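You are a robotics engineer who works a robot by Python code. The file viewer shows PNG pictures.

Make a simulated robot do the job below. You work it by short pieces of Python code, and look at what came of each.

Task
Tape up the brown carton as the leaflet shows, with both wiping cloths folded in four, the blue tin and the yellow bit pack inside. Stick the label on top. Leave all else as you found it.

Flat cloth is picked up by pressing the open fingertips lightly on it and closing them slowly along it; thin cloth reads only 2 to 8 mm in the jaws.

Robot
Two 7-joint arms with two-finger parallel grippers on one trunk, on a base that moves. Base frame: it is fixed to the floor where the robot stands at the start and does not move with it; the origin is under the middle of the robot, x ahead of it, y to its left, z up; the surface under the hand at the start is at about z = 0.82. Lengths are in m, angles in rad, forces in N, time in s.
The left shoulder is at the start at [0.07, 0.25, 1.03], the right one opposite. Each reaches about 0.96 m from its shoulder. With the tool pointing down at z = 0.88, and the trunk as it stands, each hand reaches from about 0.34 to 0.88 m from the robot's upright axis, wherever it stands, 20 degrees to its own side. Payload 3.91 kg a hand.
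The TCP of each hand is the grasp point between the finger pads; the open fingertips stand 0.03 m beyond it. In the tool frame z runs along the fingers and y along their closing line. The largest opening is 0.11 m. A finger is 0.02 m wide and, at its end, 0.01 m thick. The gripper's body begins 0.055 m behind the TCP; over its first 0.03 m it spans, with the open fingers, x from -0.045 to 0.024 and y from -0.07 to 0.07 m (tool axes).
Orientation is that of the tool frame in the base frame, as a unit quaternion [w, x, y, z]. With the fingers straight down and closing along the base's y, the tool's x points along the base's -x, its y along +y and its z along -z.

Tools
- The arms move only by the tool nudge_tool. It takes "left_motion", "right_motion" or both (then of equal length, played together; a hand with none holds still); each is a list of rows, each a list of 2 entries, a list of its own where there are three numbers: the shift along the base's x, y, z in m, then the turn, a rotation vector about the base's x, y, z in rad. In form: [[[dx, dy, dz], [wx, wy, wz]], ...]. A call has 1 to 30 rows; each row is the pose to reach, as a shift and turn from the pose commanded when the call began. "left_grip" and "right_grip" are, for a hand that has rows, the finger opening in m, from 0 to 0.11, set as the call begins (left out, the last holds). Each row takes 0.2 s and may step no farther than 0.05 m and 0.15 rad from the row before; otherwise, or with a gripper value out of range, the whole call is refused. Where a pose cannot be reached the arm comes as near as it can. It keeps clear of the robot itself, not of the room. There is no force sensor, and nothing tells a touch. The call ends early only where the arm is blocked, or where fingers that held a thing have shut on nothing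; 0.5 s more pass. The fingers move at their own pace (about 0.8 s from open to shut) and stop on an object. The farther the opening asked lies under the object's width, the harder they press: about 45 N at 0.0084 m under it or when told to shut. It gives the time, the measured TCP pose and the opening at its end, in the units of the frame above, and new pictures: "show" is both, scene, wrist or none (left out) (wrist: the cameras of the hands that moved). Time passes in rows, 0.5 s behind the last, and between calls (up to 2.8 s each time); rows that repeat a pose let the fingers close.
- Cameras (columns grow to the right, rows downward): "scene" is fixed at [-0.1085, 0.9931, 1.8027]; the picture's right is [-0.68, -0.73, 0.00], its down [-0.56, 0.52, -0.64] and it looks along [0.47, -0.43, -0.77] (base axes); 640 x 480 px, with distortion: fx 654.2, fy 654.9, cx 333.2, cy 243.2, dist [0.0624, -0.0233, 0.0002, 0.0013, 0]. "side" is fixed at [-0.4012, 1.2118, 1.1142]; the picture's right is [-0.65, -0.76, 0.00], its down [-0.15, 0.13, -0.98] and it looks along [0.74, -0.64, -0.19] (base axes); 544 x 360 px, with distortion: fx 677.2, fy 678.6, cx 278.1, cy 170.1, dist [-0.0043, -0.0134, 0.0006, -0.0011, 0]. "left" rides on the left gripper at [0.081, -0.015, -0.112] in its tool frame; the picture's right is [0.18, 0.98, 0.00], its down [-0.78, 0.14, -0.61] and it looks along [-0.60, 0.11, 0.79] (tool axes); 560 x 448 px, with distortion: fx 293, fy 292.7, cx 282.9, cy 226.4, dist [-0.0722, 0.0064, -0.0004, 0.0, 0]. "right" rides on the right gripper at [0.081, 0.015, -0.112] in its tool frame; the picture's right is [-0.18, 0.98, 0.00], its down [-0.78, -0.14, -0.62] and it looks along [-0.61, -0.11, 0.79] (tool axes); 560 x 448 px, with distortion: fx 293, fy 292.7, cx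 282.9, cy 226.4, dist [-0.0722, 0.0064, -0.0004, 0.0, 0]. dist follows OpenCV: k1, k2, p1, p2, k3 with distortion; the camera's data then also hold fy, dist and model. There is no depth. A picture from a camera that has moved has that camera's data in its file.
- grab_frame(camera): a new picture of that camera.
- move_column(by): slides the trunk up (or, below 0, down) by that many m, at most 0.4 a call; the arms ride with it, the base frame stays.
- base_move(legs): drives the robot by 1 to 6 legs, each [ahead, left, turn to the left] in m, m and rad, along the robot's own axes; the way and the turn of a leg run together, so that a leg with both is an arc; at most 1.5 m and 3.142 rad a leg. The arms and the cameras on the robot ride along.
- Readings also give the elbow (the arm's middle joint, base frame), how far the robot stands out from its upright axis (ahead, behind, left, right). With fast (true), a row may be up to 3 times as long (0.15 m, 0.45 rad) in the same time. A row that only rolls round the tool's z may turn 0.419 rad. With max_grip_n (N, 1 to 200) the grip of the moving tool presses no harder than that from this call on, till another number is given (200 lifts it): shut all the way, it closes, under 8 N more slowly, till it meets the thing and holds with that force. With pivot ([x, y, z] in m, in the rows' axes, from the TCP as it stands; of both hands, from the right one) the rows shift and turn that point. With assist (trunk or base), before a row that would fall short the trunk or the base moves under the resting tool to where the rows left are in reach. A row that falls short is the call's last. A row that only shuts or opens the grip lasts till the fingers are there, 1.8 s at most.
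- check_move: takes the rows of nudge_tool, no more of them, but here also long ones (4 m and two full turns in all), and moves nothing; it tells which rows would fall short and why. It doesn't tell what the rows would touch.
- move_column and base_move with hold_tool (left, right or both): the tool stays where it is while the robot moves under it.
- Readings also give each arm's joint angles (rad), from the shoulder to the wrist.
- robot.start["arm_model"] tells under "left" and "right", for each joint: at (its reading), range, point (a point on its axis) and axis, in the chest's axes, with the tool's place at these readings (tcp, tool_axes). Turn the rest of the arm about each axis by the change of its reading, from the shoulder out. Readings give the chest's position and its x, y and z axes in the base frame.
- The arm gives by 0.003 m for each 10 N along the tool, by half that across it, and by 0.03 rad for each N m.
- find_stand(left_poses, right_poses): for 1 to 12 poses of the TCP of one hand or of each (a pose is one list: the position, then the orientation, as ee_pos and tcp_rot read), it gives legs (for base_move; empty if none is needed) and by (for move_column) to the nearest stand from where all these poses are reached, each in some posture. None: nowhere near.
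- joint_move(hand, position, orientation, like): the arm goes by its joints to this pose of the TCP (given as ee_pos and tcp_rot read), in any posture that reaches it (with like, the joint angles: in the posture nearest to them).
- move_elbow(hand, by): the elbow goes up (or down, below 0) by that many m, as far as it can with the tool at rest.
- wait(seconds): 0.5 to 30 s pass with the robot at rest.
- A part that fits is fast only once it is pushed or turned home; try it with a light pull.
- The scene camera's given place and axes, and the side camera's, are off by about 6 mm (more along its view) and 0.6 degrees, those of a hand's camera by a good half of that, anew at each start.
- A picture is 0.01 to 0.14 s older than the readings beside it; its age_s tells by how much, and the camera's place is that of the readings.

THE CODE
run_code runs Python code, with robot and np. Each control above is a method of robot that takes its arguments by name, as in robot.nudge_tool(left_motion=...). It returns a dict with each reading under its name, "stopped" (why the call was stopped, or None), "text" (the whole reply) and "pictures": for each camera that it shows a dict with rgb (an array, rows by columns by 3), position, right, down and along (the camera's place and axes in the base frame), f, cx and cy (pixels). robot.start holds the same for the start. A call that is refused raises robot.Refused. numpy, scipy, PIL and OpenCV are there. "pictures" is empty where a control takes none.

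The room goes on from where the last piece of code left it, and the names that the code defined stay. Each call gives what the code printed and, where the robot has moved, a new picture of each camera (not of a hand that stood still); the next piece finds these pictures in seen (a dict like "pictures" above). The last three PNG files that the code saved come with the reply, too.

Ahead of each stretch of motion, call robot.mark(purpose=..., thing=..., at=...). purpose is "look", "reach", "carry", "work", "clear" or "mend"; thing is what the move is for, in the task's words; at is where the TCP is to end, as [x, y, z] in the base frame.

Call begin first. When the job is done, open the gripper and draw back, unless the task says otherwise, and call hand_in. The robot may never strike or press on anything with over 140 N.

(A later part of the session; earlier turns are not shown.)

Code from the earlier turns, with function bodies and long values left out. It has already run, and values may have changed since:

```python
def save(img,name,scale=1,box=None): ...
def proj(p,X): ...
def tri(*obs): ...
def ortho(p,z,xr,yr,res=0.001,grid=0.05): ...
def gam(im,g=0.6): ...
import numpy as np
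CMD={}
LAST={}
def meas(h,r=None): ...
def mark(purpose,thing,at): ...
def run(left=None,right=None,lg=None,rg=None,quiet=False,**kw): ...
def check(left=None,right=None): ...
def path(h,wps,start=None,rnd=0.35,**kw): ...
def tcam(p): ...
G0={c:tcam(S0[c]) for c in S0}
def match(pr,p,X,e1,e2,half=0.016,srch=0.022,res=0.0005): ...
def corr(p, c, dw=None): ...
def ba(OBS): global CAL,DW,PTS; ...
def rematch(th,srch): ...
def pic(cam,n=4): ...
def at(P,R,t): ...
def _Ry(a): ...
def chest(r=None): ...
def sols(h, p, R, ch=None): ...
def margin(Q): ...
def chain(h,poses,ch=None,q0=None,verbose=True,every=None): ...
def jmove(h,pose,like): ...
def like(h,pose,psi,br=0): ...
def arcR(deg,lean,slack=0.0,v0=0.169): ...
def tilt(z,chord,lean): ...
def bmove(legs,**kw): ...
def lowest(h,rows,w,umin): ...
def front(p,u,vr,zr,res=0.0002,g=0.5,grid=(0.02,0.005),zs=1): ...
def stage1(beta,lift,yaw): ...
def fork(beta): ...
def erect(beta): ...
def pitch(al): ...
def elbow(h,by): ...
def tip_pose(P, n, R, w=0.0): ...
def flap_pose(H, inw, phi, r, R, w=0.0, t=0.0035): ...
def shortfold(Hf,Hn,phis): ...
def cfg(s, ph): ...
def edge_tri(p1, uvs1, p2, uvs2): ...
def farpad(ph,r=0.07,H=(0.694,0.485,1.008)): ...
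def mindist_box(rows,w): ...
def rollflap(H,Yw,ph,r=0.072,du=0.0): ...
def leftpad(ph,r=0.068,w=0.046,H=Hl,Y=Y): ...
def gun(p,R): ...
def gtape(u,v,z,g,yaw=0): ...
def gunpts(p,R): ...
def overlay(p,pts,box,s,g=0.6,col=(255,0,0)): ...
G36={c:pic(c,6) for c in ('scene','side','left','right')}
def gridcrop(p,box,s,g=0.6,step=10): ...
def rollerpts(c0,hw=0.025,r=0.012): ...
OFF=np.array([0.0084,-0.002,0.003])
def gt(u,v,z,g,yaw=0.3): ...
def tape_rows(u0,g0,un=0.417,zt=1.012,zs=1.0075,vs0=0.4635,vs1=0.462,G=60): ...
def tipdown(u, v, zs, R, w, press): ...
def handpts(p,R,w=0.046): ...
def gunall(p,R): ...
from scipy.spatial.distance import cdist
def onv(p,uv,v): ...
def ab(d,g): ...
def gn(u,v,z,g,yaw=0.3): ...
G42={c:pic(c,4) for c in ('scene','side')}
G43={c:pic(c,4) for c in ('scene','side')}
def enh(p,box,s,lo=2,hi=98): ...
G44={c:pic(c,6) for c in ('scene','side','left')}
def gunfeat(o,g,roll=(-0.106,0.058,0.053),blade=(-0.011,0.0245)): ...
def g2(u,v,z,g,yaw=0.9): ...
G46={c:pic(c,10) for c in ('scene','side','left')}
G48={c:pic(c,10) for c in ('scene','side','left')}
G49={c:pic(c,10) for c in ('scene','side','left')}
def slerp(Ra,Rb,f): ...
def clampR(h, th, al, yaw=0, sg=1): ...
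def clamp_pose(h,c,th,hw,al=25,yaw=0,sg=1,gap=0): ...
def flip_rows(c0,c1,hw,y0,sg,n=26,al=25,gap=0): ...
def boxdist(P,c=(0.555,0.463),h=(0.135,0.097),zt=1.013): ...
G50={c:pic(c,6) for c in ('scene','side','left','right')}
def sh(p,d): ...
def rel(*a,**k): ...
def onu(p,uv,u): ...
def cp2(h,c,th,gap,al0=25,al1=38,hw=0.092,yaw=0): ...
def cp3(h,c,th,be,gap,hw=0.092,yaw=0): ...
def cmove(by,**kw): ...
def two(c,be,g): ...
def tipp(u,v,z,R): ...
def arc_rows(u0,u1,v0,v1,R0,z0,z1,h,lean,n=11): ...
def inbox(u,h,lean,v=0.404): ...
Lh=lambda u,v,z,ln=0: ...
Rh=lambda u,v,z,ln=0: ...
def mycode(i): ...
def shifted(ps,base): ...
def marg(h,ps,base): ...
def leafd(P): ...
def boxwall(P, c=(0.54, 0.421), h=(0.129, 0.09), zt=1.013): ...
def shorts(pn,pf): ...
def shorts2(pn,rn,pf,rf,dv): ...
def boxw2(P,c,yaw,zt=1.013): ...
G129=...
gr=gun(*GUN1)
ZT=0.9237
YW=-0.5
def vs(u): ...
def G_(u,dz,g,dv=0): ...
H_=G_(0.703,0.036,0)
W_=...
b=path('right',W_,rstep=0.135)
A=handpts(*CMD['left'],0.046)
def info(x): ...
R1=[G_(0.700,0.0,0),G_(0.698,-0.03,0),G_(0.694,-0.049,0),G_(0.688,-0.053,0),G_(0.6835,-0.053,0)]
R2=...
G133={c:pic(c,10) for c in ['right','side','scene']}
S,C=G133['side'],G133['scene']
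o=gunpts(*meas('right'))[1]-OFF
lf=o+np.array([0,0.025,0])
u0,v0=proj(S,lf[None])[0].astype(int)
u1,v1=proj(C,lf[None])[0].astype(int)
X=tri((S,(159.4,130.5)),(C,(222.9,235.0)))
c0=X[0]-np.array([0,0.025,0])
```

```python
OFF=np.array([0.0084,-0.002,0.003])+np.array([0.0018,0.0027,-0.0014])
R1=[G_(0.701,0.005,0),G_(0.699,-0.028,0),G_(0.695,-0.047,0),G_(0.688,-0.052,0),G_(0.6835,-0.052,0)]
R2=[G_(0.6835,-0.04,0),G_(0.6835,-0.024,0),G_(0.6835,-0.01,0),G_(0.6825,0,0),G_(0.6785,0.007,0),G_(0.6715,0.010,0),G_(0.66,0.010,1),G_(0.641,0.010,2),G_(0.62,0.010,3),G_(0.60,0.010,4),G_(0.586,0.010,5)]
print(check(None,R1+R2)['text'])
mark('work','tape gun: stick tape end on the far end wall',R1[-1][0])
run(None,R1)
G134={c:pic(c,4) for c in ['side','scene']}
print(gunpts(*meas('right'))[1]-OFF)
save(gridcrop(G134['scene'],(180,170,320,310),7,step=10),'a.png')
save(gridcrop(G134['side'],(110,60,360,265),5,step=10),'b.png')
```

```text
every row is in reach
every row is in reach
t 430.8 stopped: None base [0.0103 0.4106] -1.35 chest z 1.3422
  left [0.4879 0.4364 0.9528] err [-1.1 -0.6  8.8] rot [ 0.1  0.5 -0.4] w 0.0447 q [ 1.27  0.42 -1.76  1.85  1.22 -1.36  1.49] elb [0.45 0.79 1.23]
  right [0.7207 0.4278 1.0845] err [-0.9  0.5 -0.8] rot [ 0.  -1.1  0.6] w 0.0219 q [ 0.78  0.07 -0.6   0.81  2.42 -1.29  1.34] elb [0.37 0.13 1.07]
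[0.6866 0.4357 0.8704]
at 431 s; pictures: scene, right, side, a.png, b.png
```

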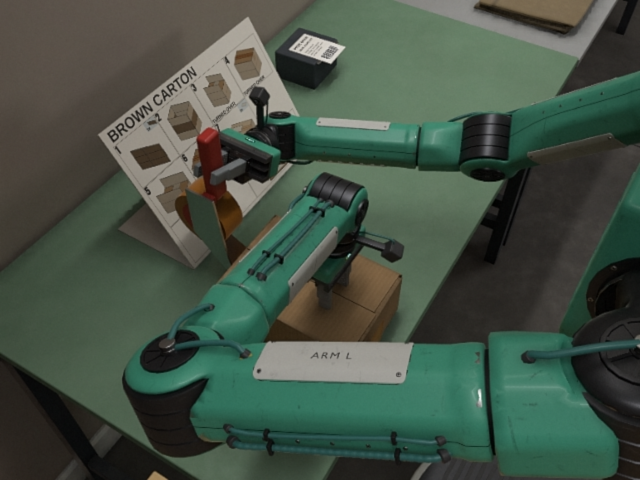

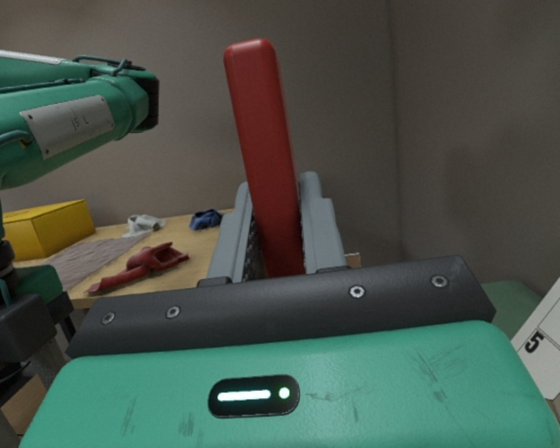

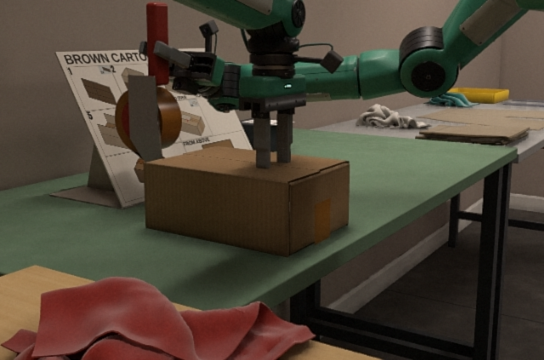

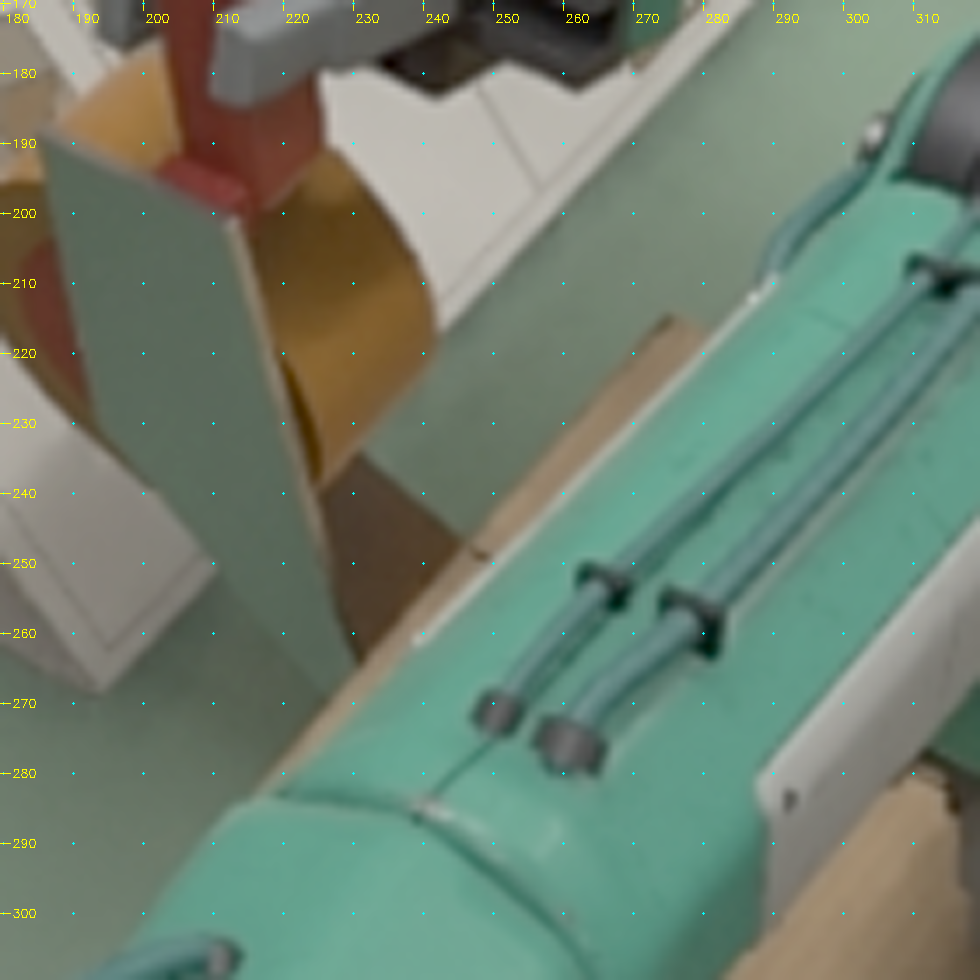

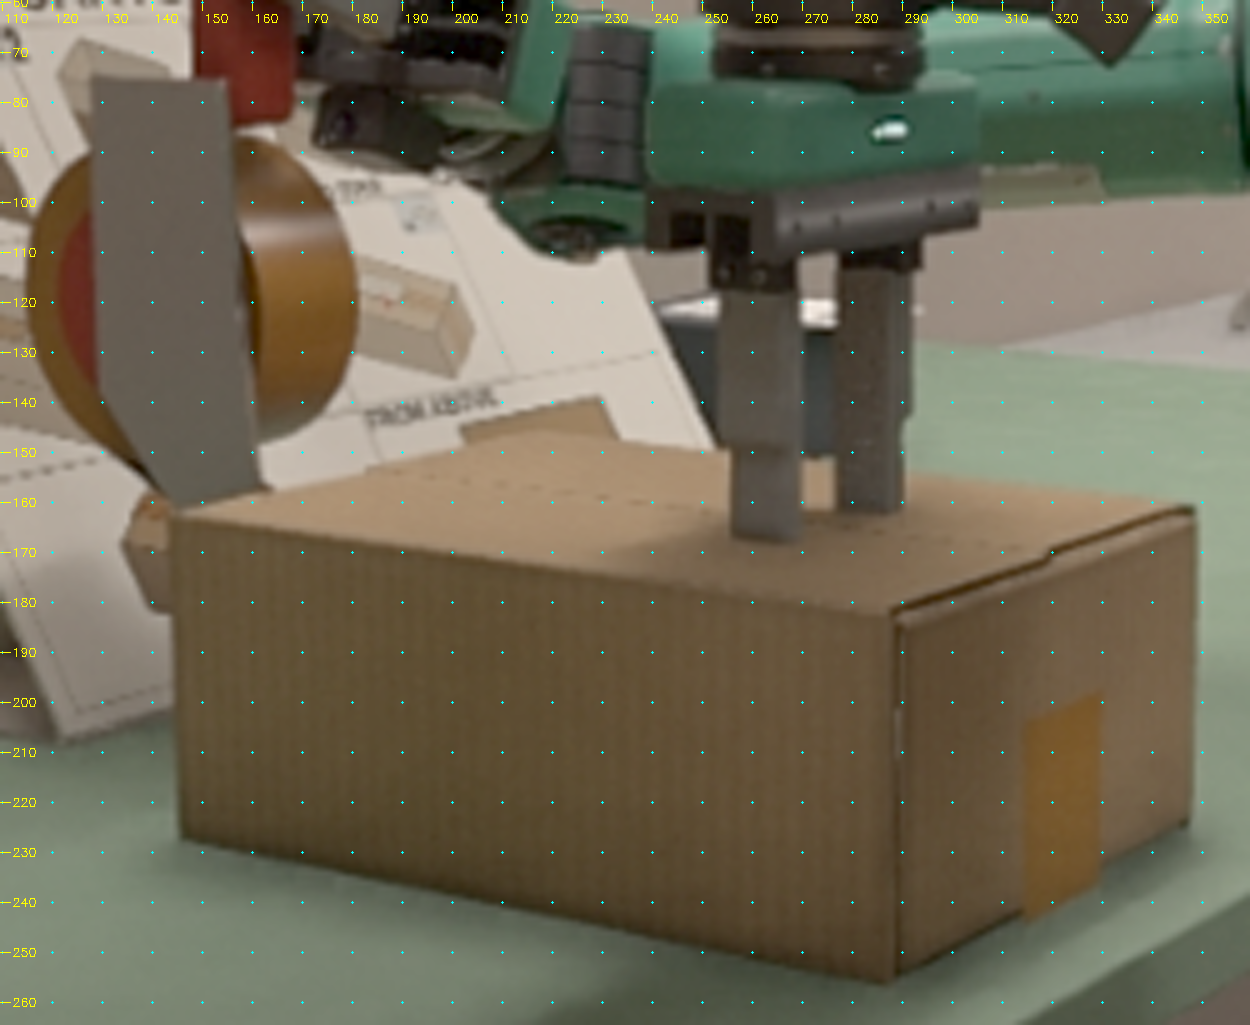

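```python
R2=[G_(0.6805,-0.052,0),G_(0.6805,-0.050,0),G_(0.681,-0.038,0),G_(0.681,-0.024,0),G_(0.6815,-0.01,0),G_(0.6815,0,0),G_(0.678,0.007,0),G_(0.671,0.010,0),G_(0.66,0.0098,1),G_(0.641,0.0098,2),G_(0.62,0.0098,3),G_(0.60,0.0098,4),G_(0.586,0.0098,5)]
mark('work','tape gun: lay tape along the top seam',R2[-1][0])
run(None,R2)
G135={c:pic(c,6) for c in ['side','scene']}
print(gunpts(*meas('right'))[1]-OFF)
save(gridcrop(G135['scene'],(200,170,340,310),7,step=10),'a.png')
save(gridcrop(G135['side'],(130,90,360,265),6,step=10),'b.png')
```

```text
t 433.8 stopped: None base [0.0103 0.4106] -1.35 chest z 1.3413
  left [0.4879 0.4363 0.9528] err [-1.1 -0.7  8.8] rot [ 0.2  0.4 -0.4] w 0.0447 q [ 1.27  0.42 -1.76  1.85  1.22 -1.36  1.49] elb [0.45 0.79 1.23]
  right [0.6031 0.4291 1.1527] err [-2.5  0.6  4. ] rot [ 0.3 -0.6  0.4] w 0.0219 q [ 0.55  0.25 -0.62  1.48  2.35 -1.    1.52] elb [0.29 0.07 1.02]
[0.5856 0.4382 0.9374]
at 434 s; pictures: scene, right, side, a.png, b.png
```

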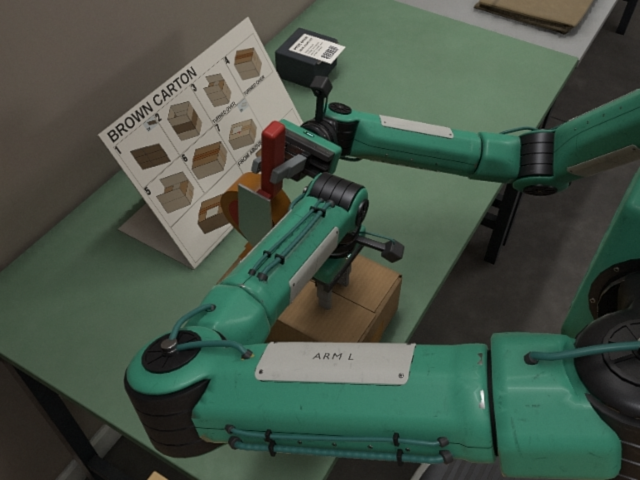

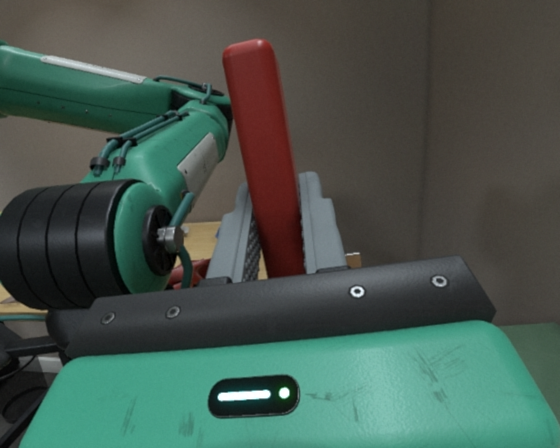

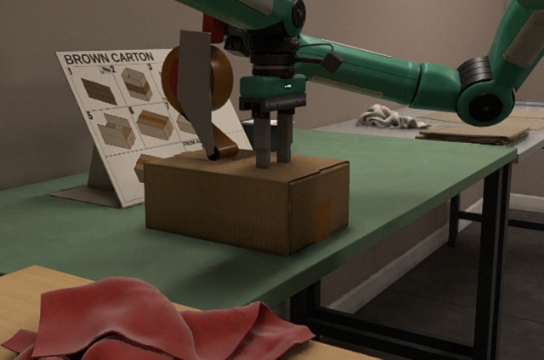

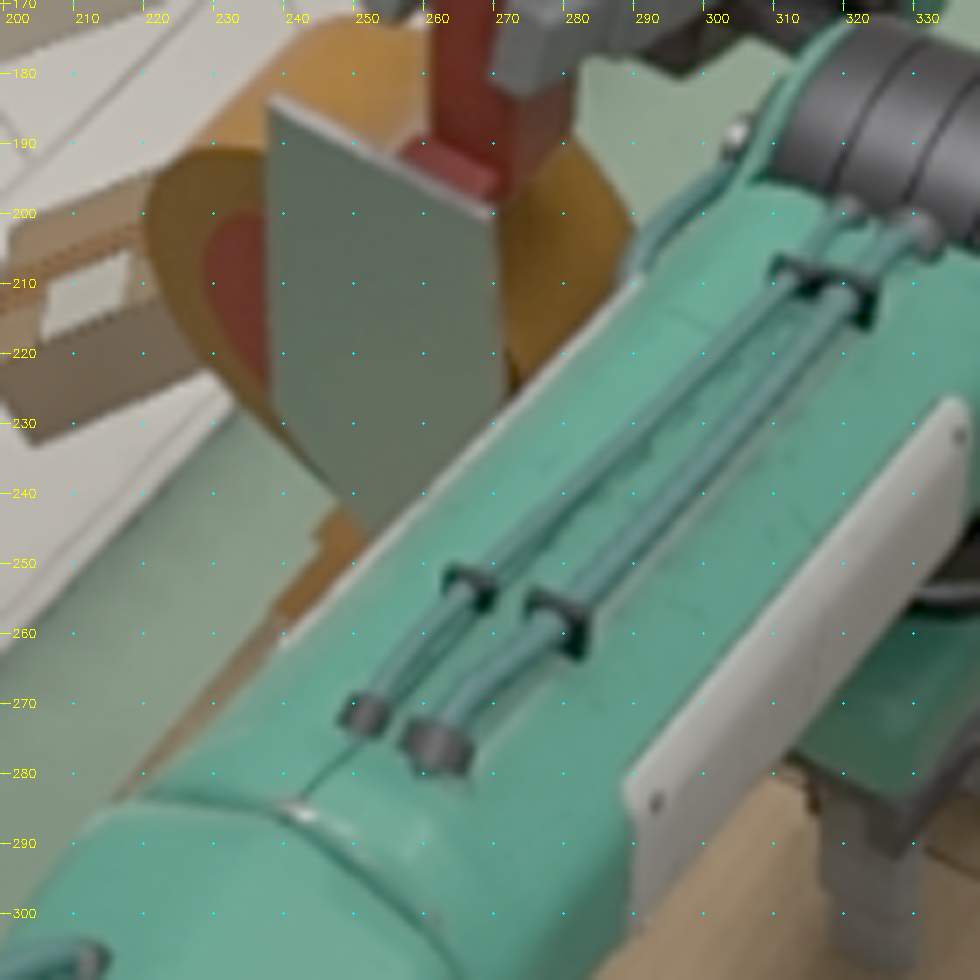

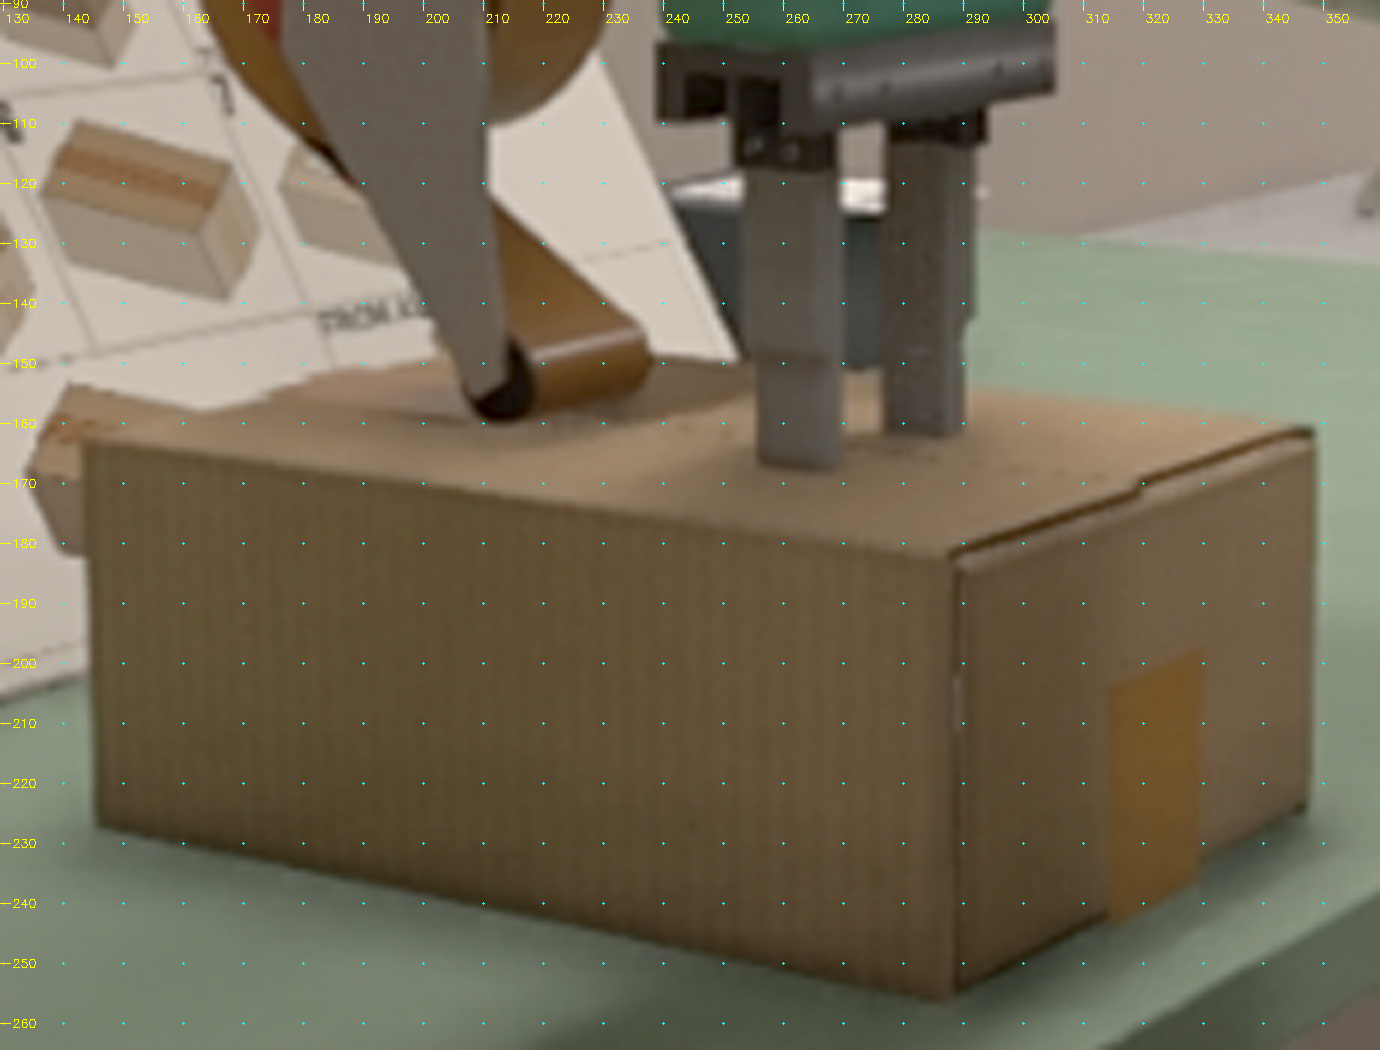

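```python
ims=[gridcrop(G['side'],(270,60,370,200),5,g=0.5) for G in (G42,G43,G44)]
ims2=[gridcrop(G['side'],(270,60,370,200),5,g=0.5) for G in (G46,G48,G49)]
save(np.hstack(ims),'a.png');save(np.hstack(ims2),'b.png')
save(gridcrop(G50['side'],(250,80,370,240),6,g=0.5),'c.png')
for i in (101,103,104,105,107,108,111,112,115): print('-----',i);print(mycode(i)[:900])
```

```text
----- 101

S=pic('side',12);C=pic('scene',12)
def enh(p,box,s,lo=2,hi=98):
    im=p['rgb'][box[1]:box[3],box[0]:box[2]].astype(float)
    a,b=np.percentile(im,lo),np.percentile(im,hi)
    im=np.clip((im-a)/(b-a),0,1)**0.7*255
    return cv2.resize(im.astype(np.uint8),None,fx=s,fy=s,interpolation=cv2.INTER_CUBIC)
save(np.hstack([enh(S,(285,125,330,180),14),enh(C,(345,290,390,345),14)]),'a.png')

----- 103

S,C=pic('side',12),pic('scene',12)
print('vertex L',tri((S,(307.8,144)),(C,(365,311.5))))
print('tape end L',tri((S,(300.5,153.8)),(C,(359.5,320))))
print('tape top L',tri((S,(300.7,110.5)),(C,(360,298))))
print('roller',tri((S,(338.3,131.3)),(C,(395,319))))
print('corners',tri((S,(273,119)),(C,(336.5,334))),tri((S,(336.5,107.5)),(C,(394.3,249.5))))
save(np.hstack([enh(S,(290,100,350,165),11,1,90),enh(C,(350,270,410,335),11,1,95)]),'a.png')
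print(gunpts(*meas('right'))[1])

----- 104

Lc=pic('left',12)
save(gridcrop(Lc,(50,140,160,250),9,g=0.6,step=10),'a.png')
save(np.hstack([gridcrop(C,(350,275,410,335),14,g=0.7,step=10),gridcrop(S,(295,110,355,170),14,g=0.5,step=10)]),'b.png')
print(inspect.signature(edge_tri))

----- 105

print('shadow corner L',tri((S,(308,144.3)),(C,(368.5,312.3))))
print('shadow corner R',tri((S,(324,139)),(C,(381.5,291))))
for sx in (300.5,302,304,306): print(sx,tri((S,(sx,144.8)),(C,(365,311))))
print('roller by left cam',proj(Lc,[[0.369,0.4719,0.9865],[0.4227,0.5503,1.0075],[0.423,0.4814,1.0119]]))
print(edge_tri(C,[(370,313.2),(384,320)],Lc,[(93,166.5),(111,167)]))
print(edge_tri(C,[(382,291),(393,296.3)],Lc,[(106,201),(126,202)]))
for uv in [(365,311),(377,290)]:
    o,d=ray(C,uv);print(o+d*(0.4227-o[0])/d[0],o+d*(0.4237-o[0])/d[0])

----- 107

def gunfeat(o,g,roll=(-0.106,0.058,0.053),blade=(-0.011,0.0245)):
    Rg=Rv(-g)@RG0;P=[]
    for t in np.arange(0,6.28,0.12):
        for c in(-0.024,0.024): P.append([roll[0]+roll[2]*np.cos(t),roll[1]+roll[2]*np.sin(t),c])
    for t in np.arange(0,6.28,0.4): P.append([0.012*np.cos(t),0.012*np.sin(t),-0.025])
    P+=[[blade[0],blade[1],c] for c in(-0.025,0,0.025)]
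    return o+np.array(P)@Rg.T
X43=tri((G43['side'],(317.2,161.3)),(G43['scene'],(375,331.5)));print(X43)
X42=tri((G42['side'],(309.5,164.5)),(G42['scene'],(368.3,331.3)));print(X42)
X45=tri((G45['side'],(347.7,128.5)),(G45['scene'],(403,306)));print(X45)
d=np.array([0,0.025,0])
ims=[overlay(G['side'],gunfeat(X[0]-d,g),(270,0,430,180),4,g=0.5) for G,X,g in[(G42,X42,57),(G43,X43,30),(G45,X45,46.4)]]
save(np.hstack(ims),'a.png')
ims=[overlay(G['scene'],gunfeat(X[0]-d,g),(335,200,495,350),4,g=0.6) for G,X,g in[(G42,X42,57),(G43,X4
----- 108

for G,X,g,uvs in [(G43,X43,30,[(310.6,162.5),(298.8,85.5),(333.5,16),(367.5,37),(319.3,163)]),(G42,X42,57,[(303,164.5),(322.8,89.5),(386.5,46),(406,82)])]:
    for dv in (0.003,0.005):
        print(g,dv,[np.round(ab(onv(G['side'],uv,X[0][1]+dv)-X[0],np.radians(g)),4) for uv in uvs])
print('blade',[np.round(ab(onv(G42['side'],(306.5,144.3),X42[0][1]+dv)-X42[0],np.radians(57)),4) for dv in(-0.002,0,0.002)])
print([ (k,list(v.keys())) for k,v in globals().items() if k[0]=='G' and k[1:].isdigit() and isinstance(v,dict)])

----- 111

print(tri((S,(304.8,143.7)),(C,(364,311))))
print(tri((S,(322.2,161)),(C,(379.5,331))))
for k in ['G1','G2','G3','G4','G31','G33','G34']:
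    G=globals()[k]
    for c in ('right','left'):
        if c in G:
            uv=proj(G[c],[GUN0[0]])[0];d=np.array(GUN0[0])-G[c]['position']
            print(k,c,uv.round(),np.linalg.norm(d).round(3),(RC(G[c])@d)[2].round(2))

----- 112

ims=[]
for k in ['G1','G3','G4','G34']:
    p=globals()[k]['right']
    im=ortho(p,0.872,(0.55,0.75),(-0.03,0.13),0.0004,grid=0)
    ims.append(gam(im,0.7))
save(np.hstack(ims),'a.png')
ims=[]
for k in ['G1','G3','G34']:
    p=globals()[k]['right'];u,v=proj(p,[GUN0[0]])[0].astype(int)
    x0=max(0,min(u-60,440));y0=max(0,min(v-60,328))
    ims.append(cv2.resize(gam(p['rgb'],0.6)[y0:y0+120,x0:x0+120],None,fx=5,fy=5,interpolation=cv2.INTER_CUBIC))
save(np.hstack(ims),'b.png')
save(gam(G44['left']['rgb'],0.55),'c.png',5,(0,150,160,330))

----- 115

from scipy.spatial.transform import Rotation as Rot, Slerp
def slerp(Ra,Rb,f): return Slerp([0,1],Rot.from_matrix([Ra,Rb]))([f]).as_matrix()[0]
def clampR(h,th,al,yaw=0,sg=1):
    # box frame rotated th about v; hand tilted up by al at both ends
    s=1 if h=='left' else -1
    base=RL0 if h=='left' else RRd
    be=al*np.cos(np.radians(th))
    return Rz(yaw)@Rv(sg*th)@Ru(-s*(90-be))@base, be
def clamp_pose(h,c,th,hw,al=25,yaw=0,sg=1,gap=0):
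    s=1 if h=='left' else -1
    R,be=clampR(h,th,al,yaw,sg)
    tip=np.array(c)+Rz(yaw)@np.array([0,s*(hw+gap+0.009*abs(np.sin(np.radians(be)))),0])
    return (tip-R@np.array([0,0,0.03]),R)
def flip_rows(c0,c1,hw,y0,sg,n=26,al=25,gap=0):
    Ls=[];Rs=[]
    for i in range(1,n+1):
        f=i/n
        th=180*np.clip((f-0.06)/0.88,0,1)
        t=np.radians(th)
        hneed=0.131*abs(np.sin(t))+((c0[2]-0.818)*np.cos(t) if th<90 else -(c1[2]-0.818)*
at 434 s; pictures: a.png, b.png, c.png
```

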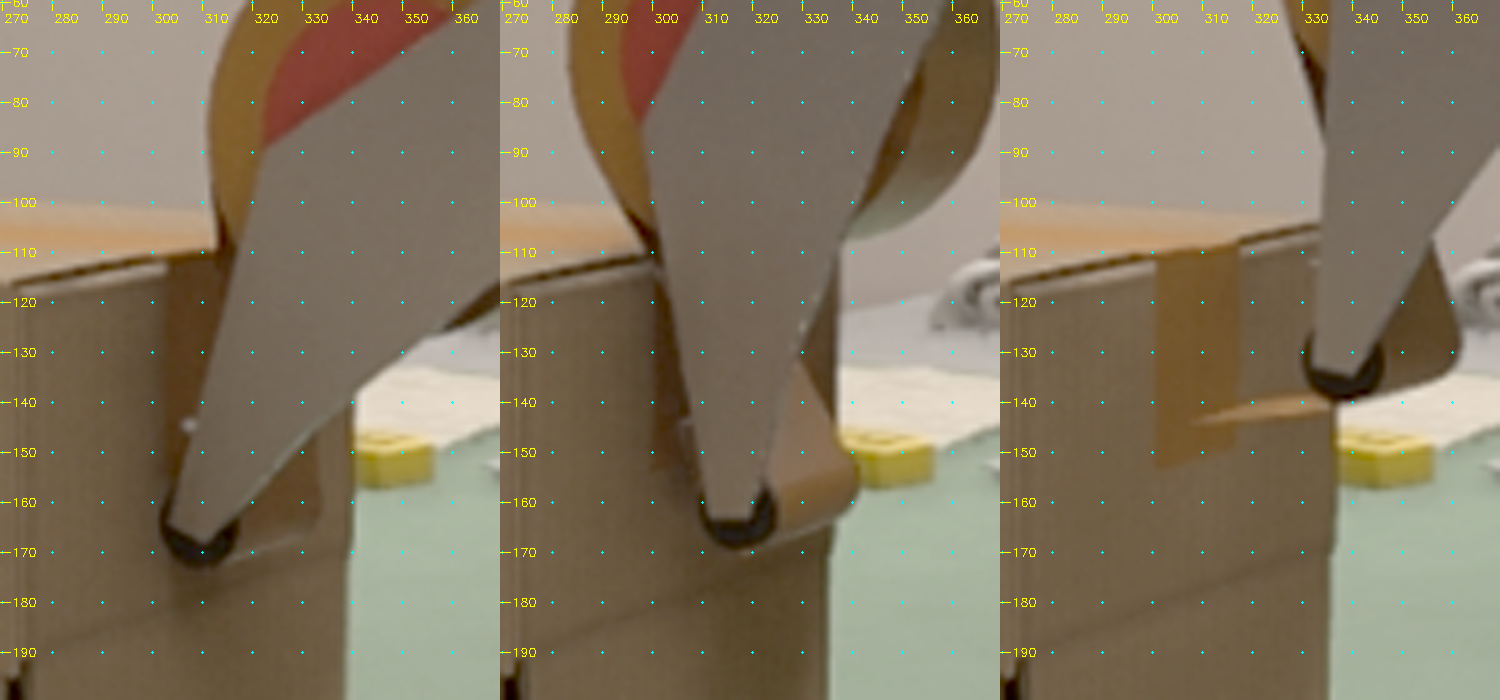

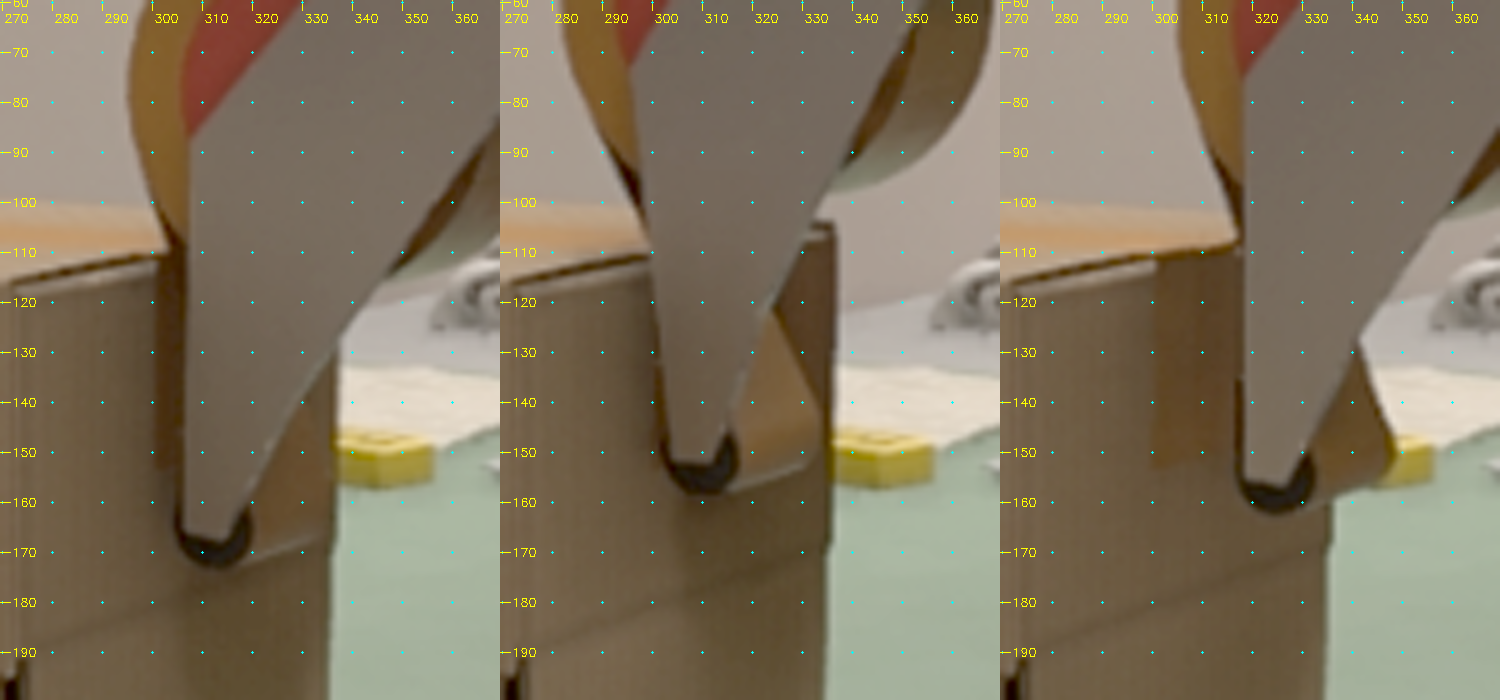

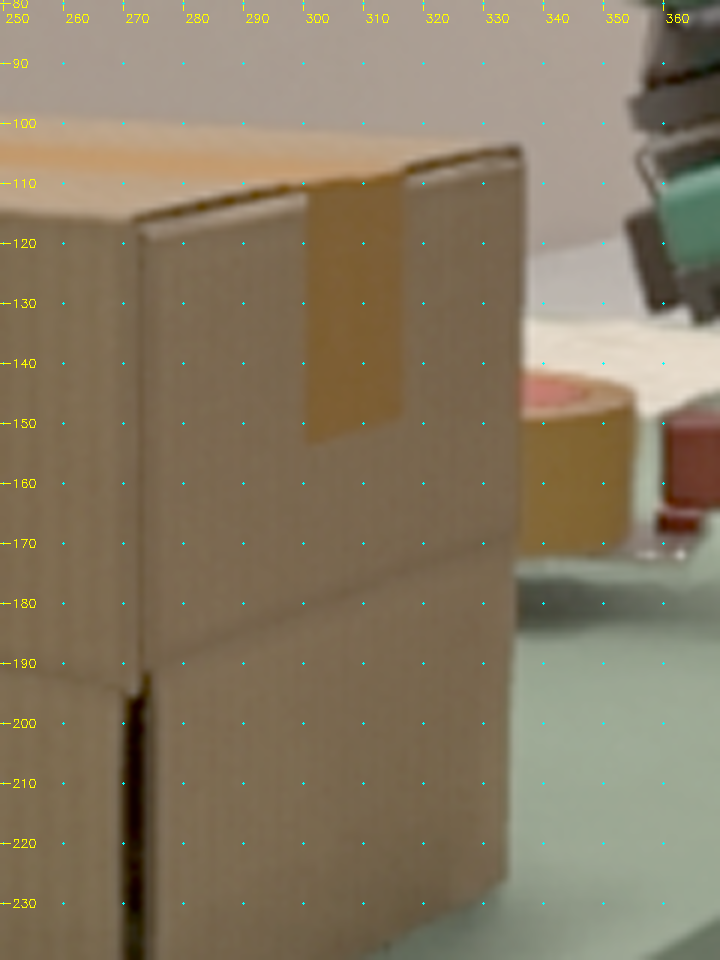

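```python
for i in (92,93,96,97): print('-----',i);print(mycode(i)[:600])
print({k:v for k,v in LAST['r'].items() if k not in('text','pictures')})
save(np.hstack([gam(G42['scene']['rgb'],0.7),gam(G135['scene']['rgb'],0.7)]),'a.png',1.4)
save(np.hstack([gam(G42['side']['rgb'],0.7),gam(G135['side']['rgb'],0.7)]),'b.png',1.6)
```

```text
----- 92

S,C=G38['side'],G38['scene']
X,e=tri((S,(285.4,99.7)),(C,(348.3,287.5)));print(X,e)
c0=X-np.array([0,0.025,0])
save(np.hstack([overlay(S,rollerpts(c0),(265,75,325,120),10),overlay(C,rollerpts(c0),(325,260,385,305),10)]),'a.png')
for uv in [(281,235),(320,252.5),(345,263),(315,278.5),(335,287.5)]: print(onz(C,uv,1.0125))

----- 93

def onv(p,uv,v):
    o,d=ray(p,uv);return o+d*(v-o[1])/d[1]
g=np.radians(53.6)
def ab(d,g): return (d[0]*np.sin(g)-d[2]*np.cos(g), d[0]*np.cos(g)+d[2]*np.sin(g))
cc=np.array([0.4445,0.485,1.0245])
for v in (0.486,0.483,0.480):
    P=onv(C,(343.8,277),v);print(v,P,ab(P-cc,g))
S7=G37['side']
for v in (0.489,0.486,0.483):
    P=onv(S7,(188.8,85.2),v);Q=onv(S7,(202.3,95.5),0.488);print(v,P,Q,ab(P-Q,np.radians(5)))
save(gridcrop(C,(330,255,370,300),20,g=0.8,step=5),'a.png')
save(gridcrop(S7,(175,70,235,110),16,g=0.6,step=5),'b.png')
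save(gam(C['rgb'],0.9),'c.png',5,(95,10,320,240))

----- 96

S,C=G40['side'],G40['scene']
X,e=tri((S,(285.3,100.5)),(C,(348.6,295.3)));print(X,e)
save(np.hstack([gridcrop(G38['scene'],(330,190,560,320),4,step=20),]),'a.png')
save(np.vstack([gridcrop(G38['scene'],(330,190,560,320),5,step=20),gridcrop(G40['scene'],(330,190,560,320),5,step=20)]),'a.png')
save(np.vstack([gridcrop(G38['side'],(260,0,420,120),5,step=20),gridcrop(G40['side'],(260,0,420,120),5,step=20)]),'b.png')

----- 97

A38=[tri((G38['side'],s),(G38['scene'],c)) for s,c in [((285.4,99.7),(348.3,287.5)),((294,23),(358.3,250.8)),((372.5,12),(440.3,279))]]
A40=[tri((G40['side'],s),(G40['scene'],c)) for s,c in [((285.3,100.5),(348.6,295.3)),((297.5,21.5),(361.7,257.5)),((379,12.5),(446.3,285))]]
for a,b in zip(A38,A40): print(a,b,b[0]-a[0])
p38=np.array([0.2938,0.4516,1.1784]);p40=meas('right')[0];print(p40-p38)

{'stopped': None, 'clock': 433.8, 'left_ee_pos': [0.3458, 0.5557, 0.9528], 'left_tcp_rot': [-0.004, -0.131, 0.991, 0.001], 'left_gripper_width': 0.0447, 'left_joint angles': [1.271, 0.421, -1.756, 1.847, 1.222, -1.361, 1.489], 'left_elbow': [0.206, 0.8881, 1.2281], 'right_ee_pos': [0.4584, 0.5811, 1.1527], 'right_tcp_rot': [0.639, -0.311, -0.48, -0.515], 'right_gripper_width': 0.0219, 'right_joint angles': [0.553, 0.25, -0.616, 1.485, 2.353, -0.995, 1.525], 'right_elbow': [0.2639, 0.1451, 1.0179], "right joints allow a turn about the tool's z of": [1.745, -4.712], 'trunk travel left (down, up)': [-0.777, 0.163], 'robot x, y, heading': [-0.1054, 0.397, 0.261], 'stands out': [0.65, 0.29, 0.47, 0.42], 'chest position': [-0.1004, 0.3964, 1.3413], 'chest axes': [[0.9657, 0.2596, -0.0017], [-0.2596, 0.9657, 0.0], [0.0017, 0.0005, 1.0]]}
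at 434 s; pictures: a.png, b.png
```

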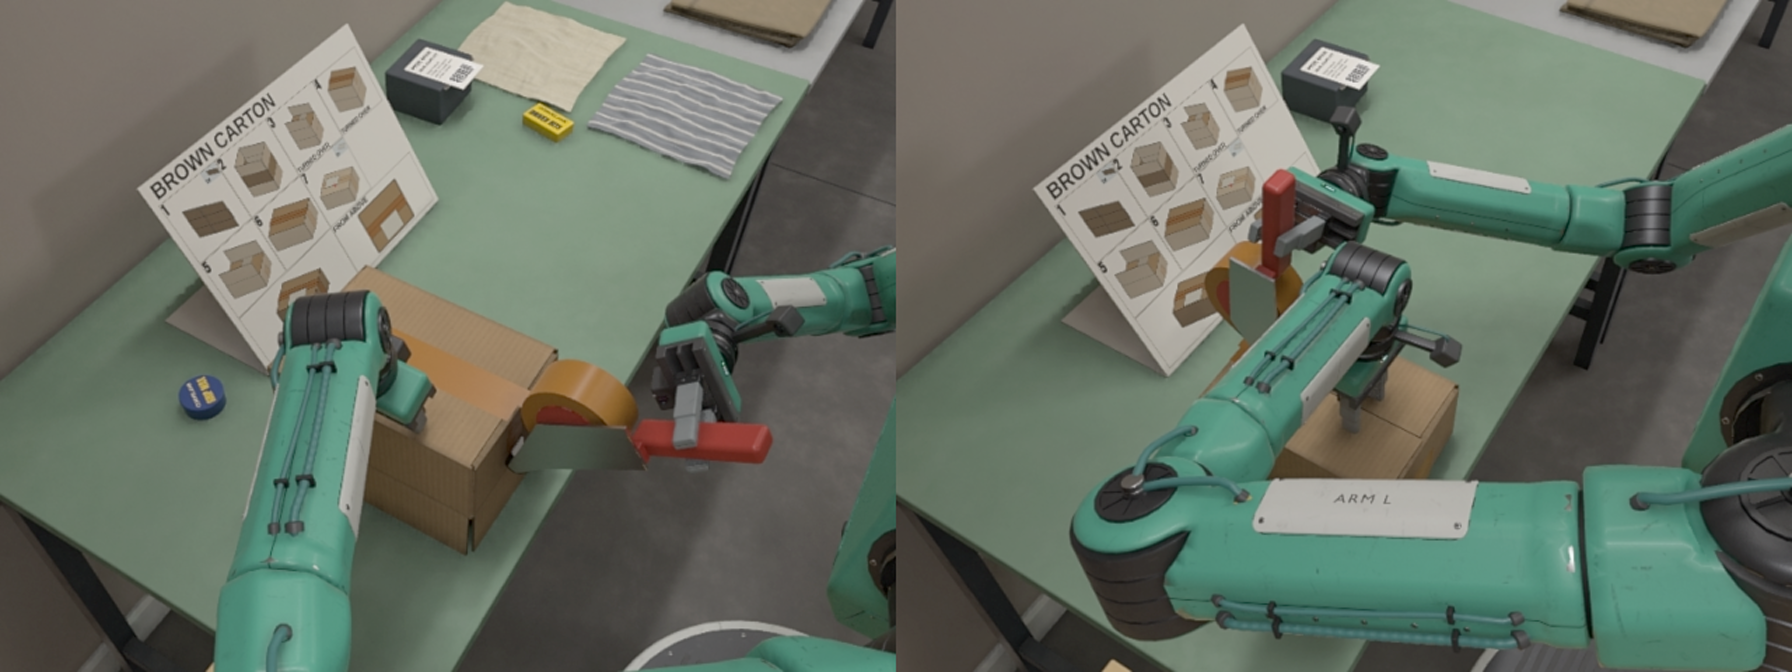

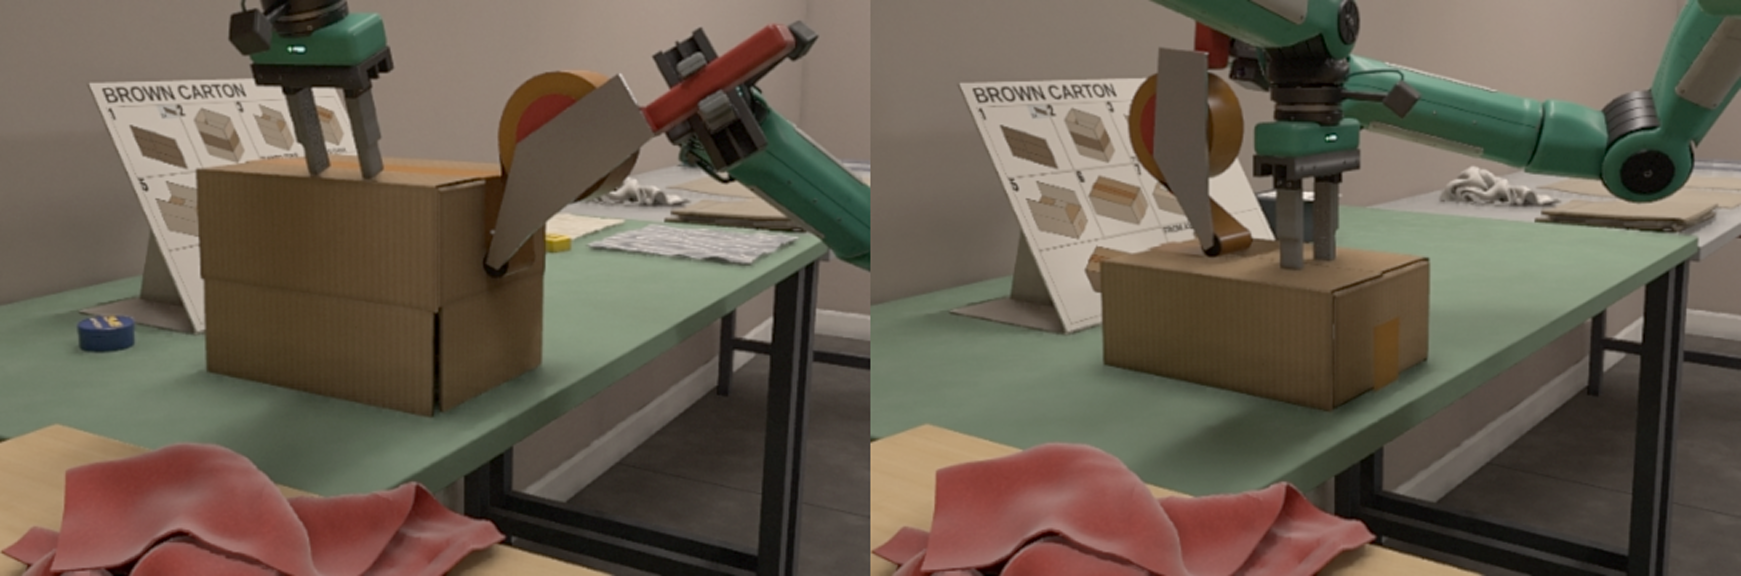

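```python
save(gridcrop(G0['scene'],(400,0,640,480),3,g=0.6,step=20),'a.png')
save(np.hstack([gridcrop(G42['scene'],(480,160,640,480),3,g=0.6,step=20),gridcrop(G135['scene'],(480,160,640,480),3,g=0.6,step=20)]),'b.png')
print({k:v for k,v in robot.start.items() if k not in('text','pictures','arm_model')})
import re
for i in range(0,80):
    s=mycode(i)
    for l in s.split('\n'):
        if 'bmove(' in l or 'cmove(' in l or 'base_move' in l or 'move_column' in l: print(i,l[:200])
```

```text
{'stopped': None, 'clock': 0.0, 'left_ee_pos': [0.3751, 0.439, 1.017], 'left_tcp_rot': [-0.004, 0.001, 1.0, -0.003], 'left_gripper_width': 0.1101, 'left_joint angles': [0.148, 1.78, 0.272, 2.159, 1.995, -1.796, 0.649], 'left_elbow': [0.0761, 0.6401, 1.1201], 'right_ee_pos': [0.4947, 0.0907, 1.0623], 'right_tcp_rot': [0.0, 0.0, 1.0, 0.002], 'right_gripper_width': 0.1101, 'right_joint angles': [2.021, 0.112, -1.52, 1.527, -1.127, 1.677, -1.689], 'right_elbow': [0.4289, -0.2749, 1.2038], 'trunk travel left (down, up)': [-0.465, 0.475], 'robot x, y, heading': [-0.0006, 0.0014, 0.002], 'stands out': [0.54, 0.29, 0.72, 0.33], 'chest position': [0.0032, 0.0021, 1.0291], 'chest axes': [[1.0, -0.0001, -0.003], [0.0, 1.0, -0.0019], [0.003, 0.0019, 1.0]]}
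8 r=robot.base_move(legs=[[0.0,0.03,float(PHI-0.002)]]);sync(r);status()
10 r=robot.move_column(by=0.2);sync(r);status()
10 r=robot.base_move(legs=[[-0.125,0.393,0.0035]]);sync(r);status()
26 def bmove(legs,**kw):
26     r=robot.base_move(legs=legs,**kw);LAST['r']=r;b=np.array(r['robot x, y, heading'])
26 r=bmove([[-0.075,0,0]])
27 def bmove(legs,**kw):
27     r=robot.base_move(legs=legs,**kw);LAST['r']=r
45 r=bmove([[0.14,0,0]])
at 434 s; pictures: a.png, b.png
```

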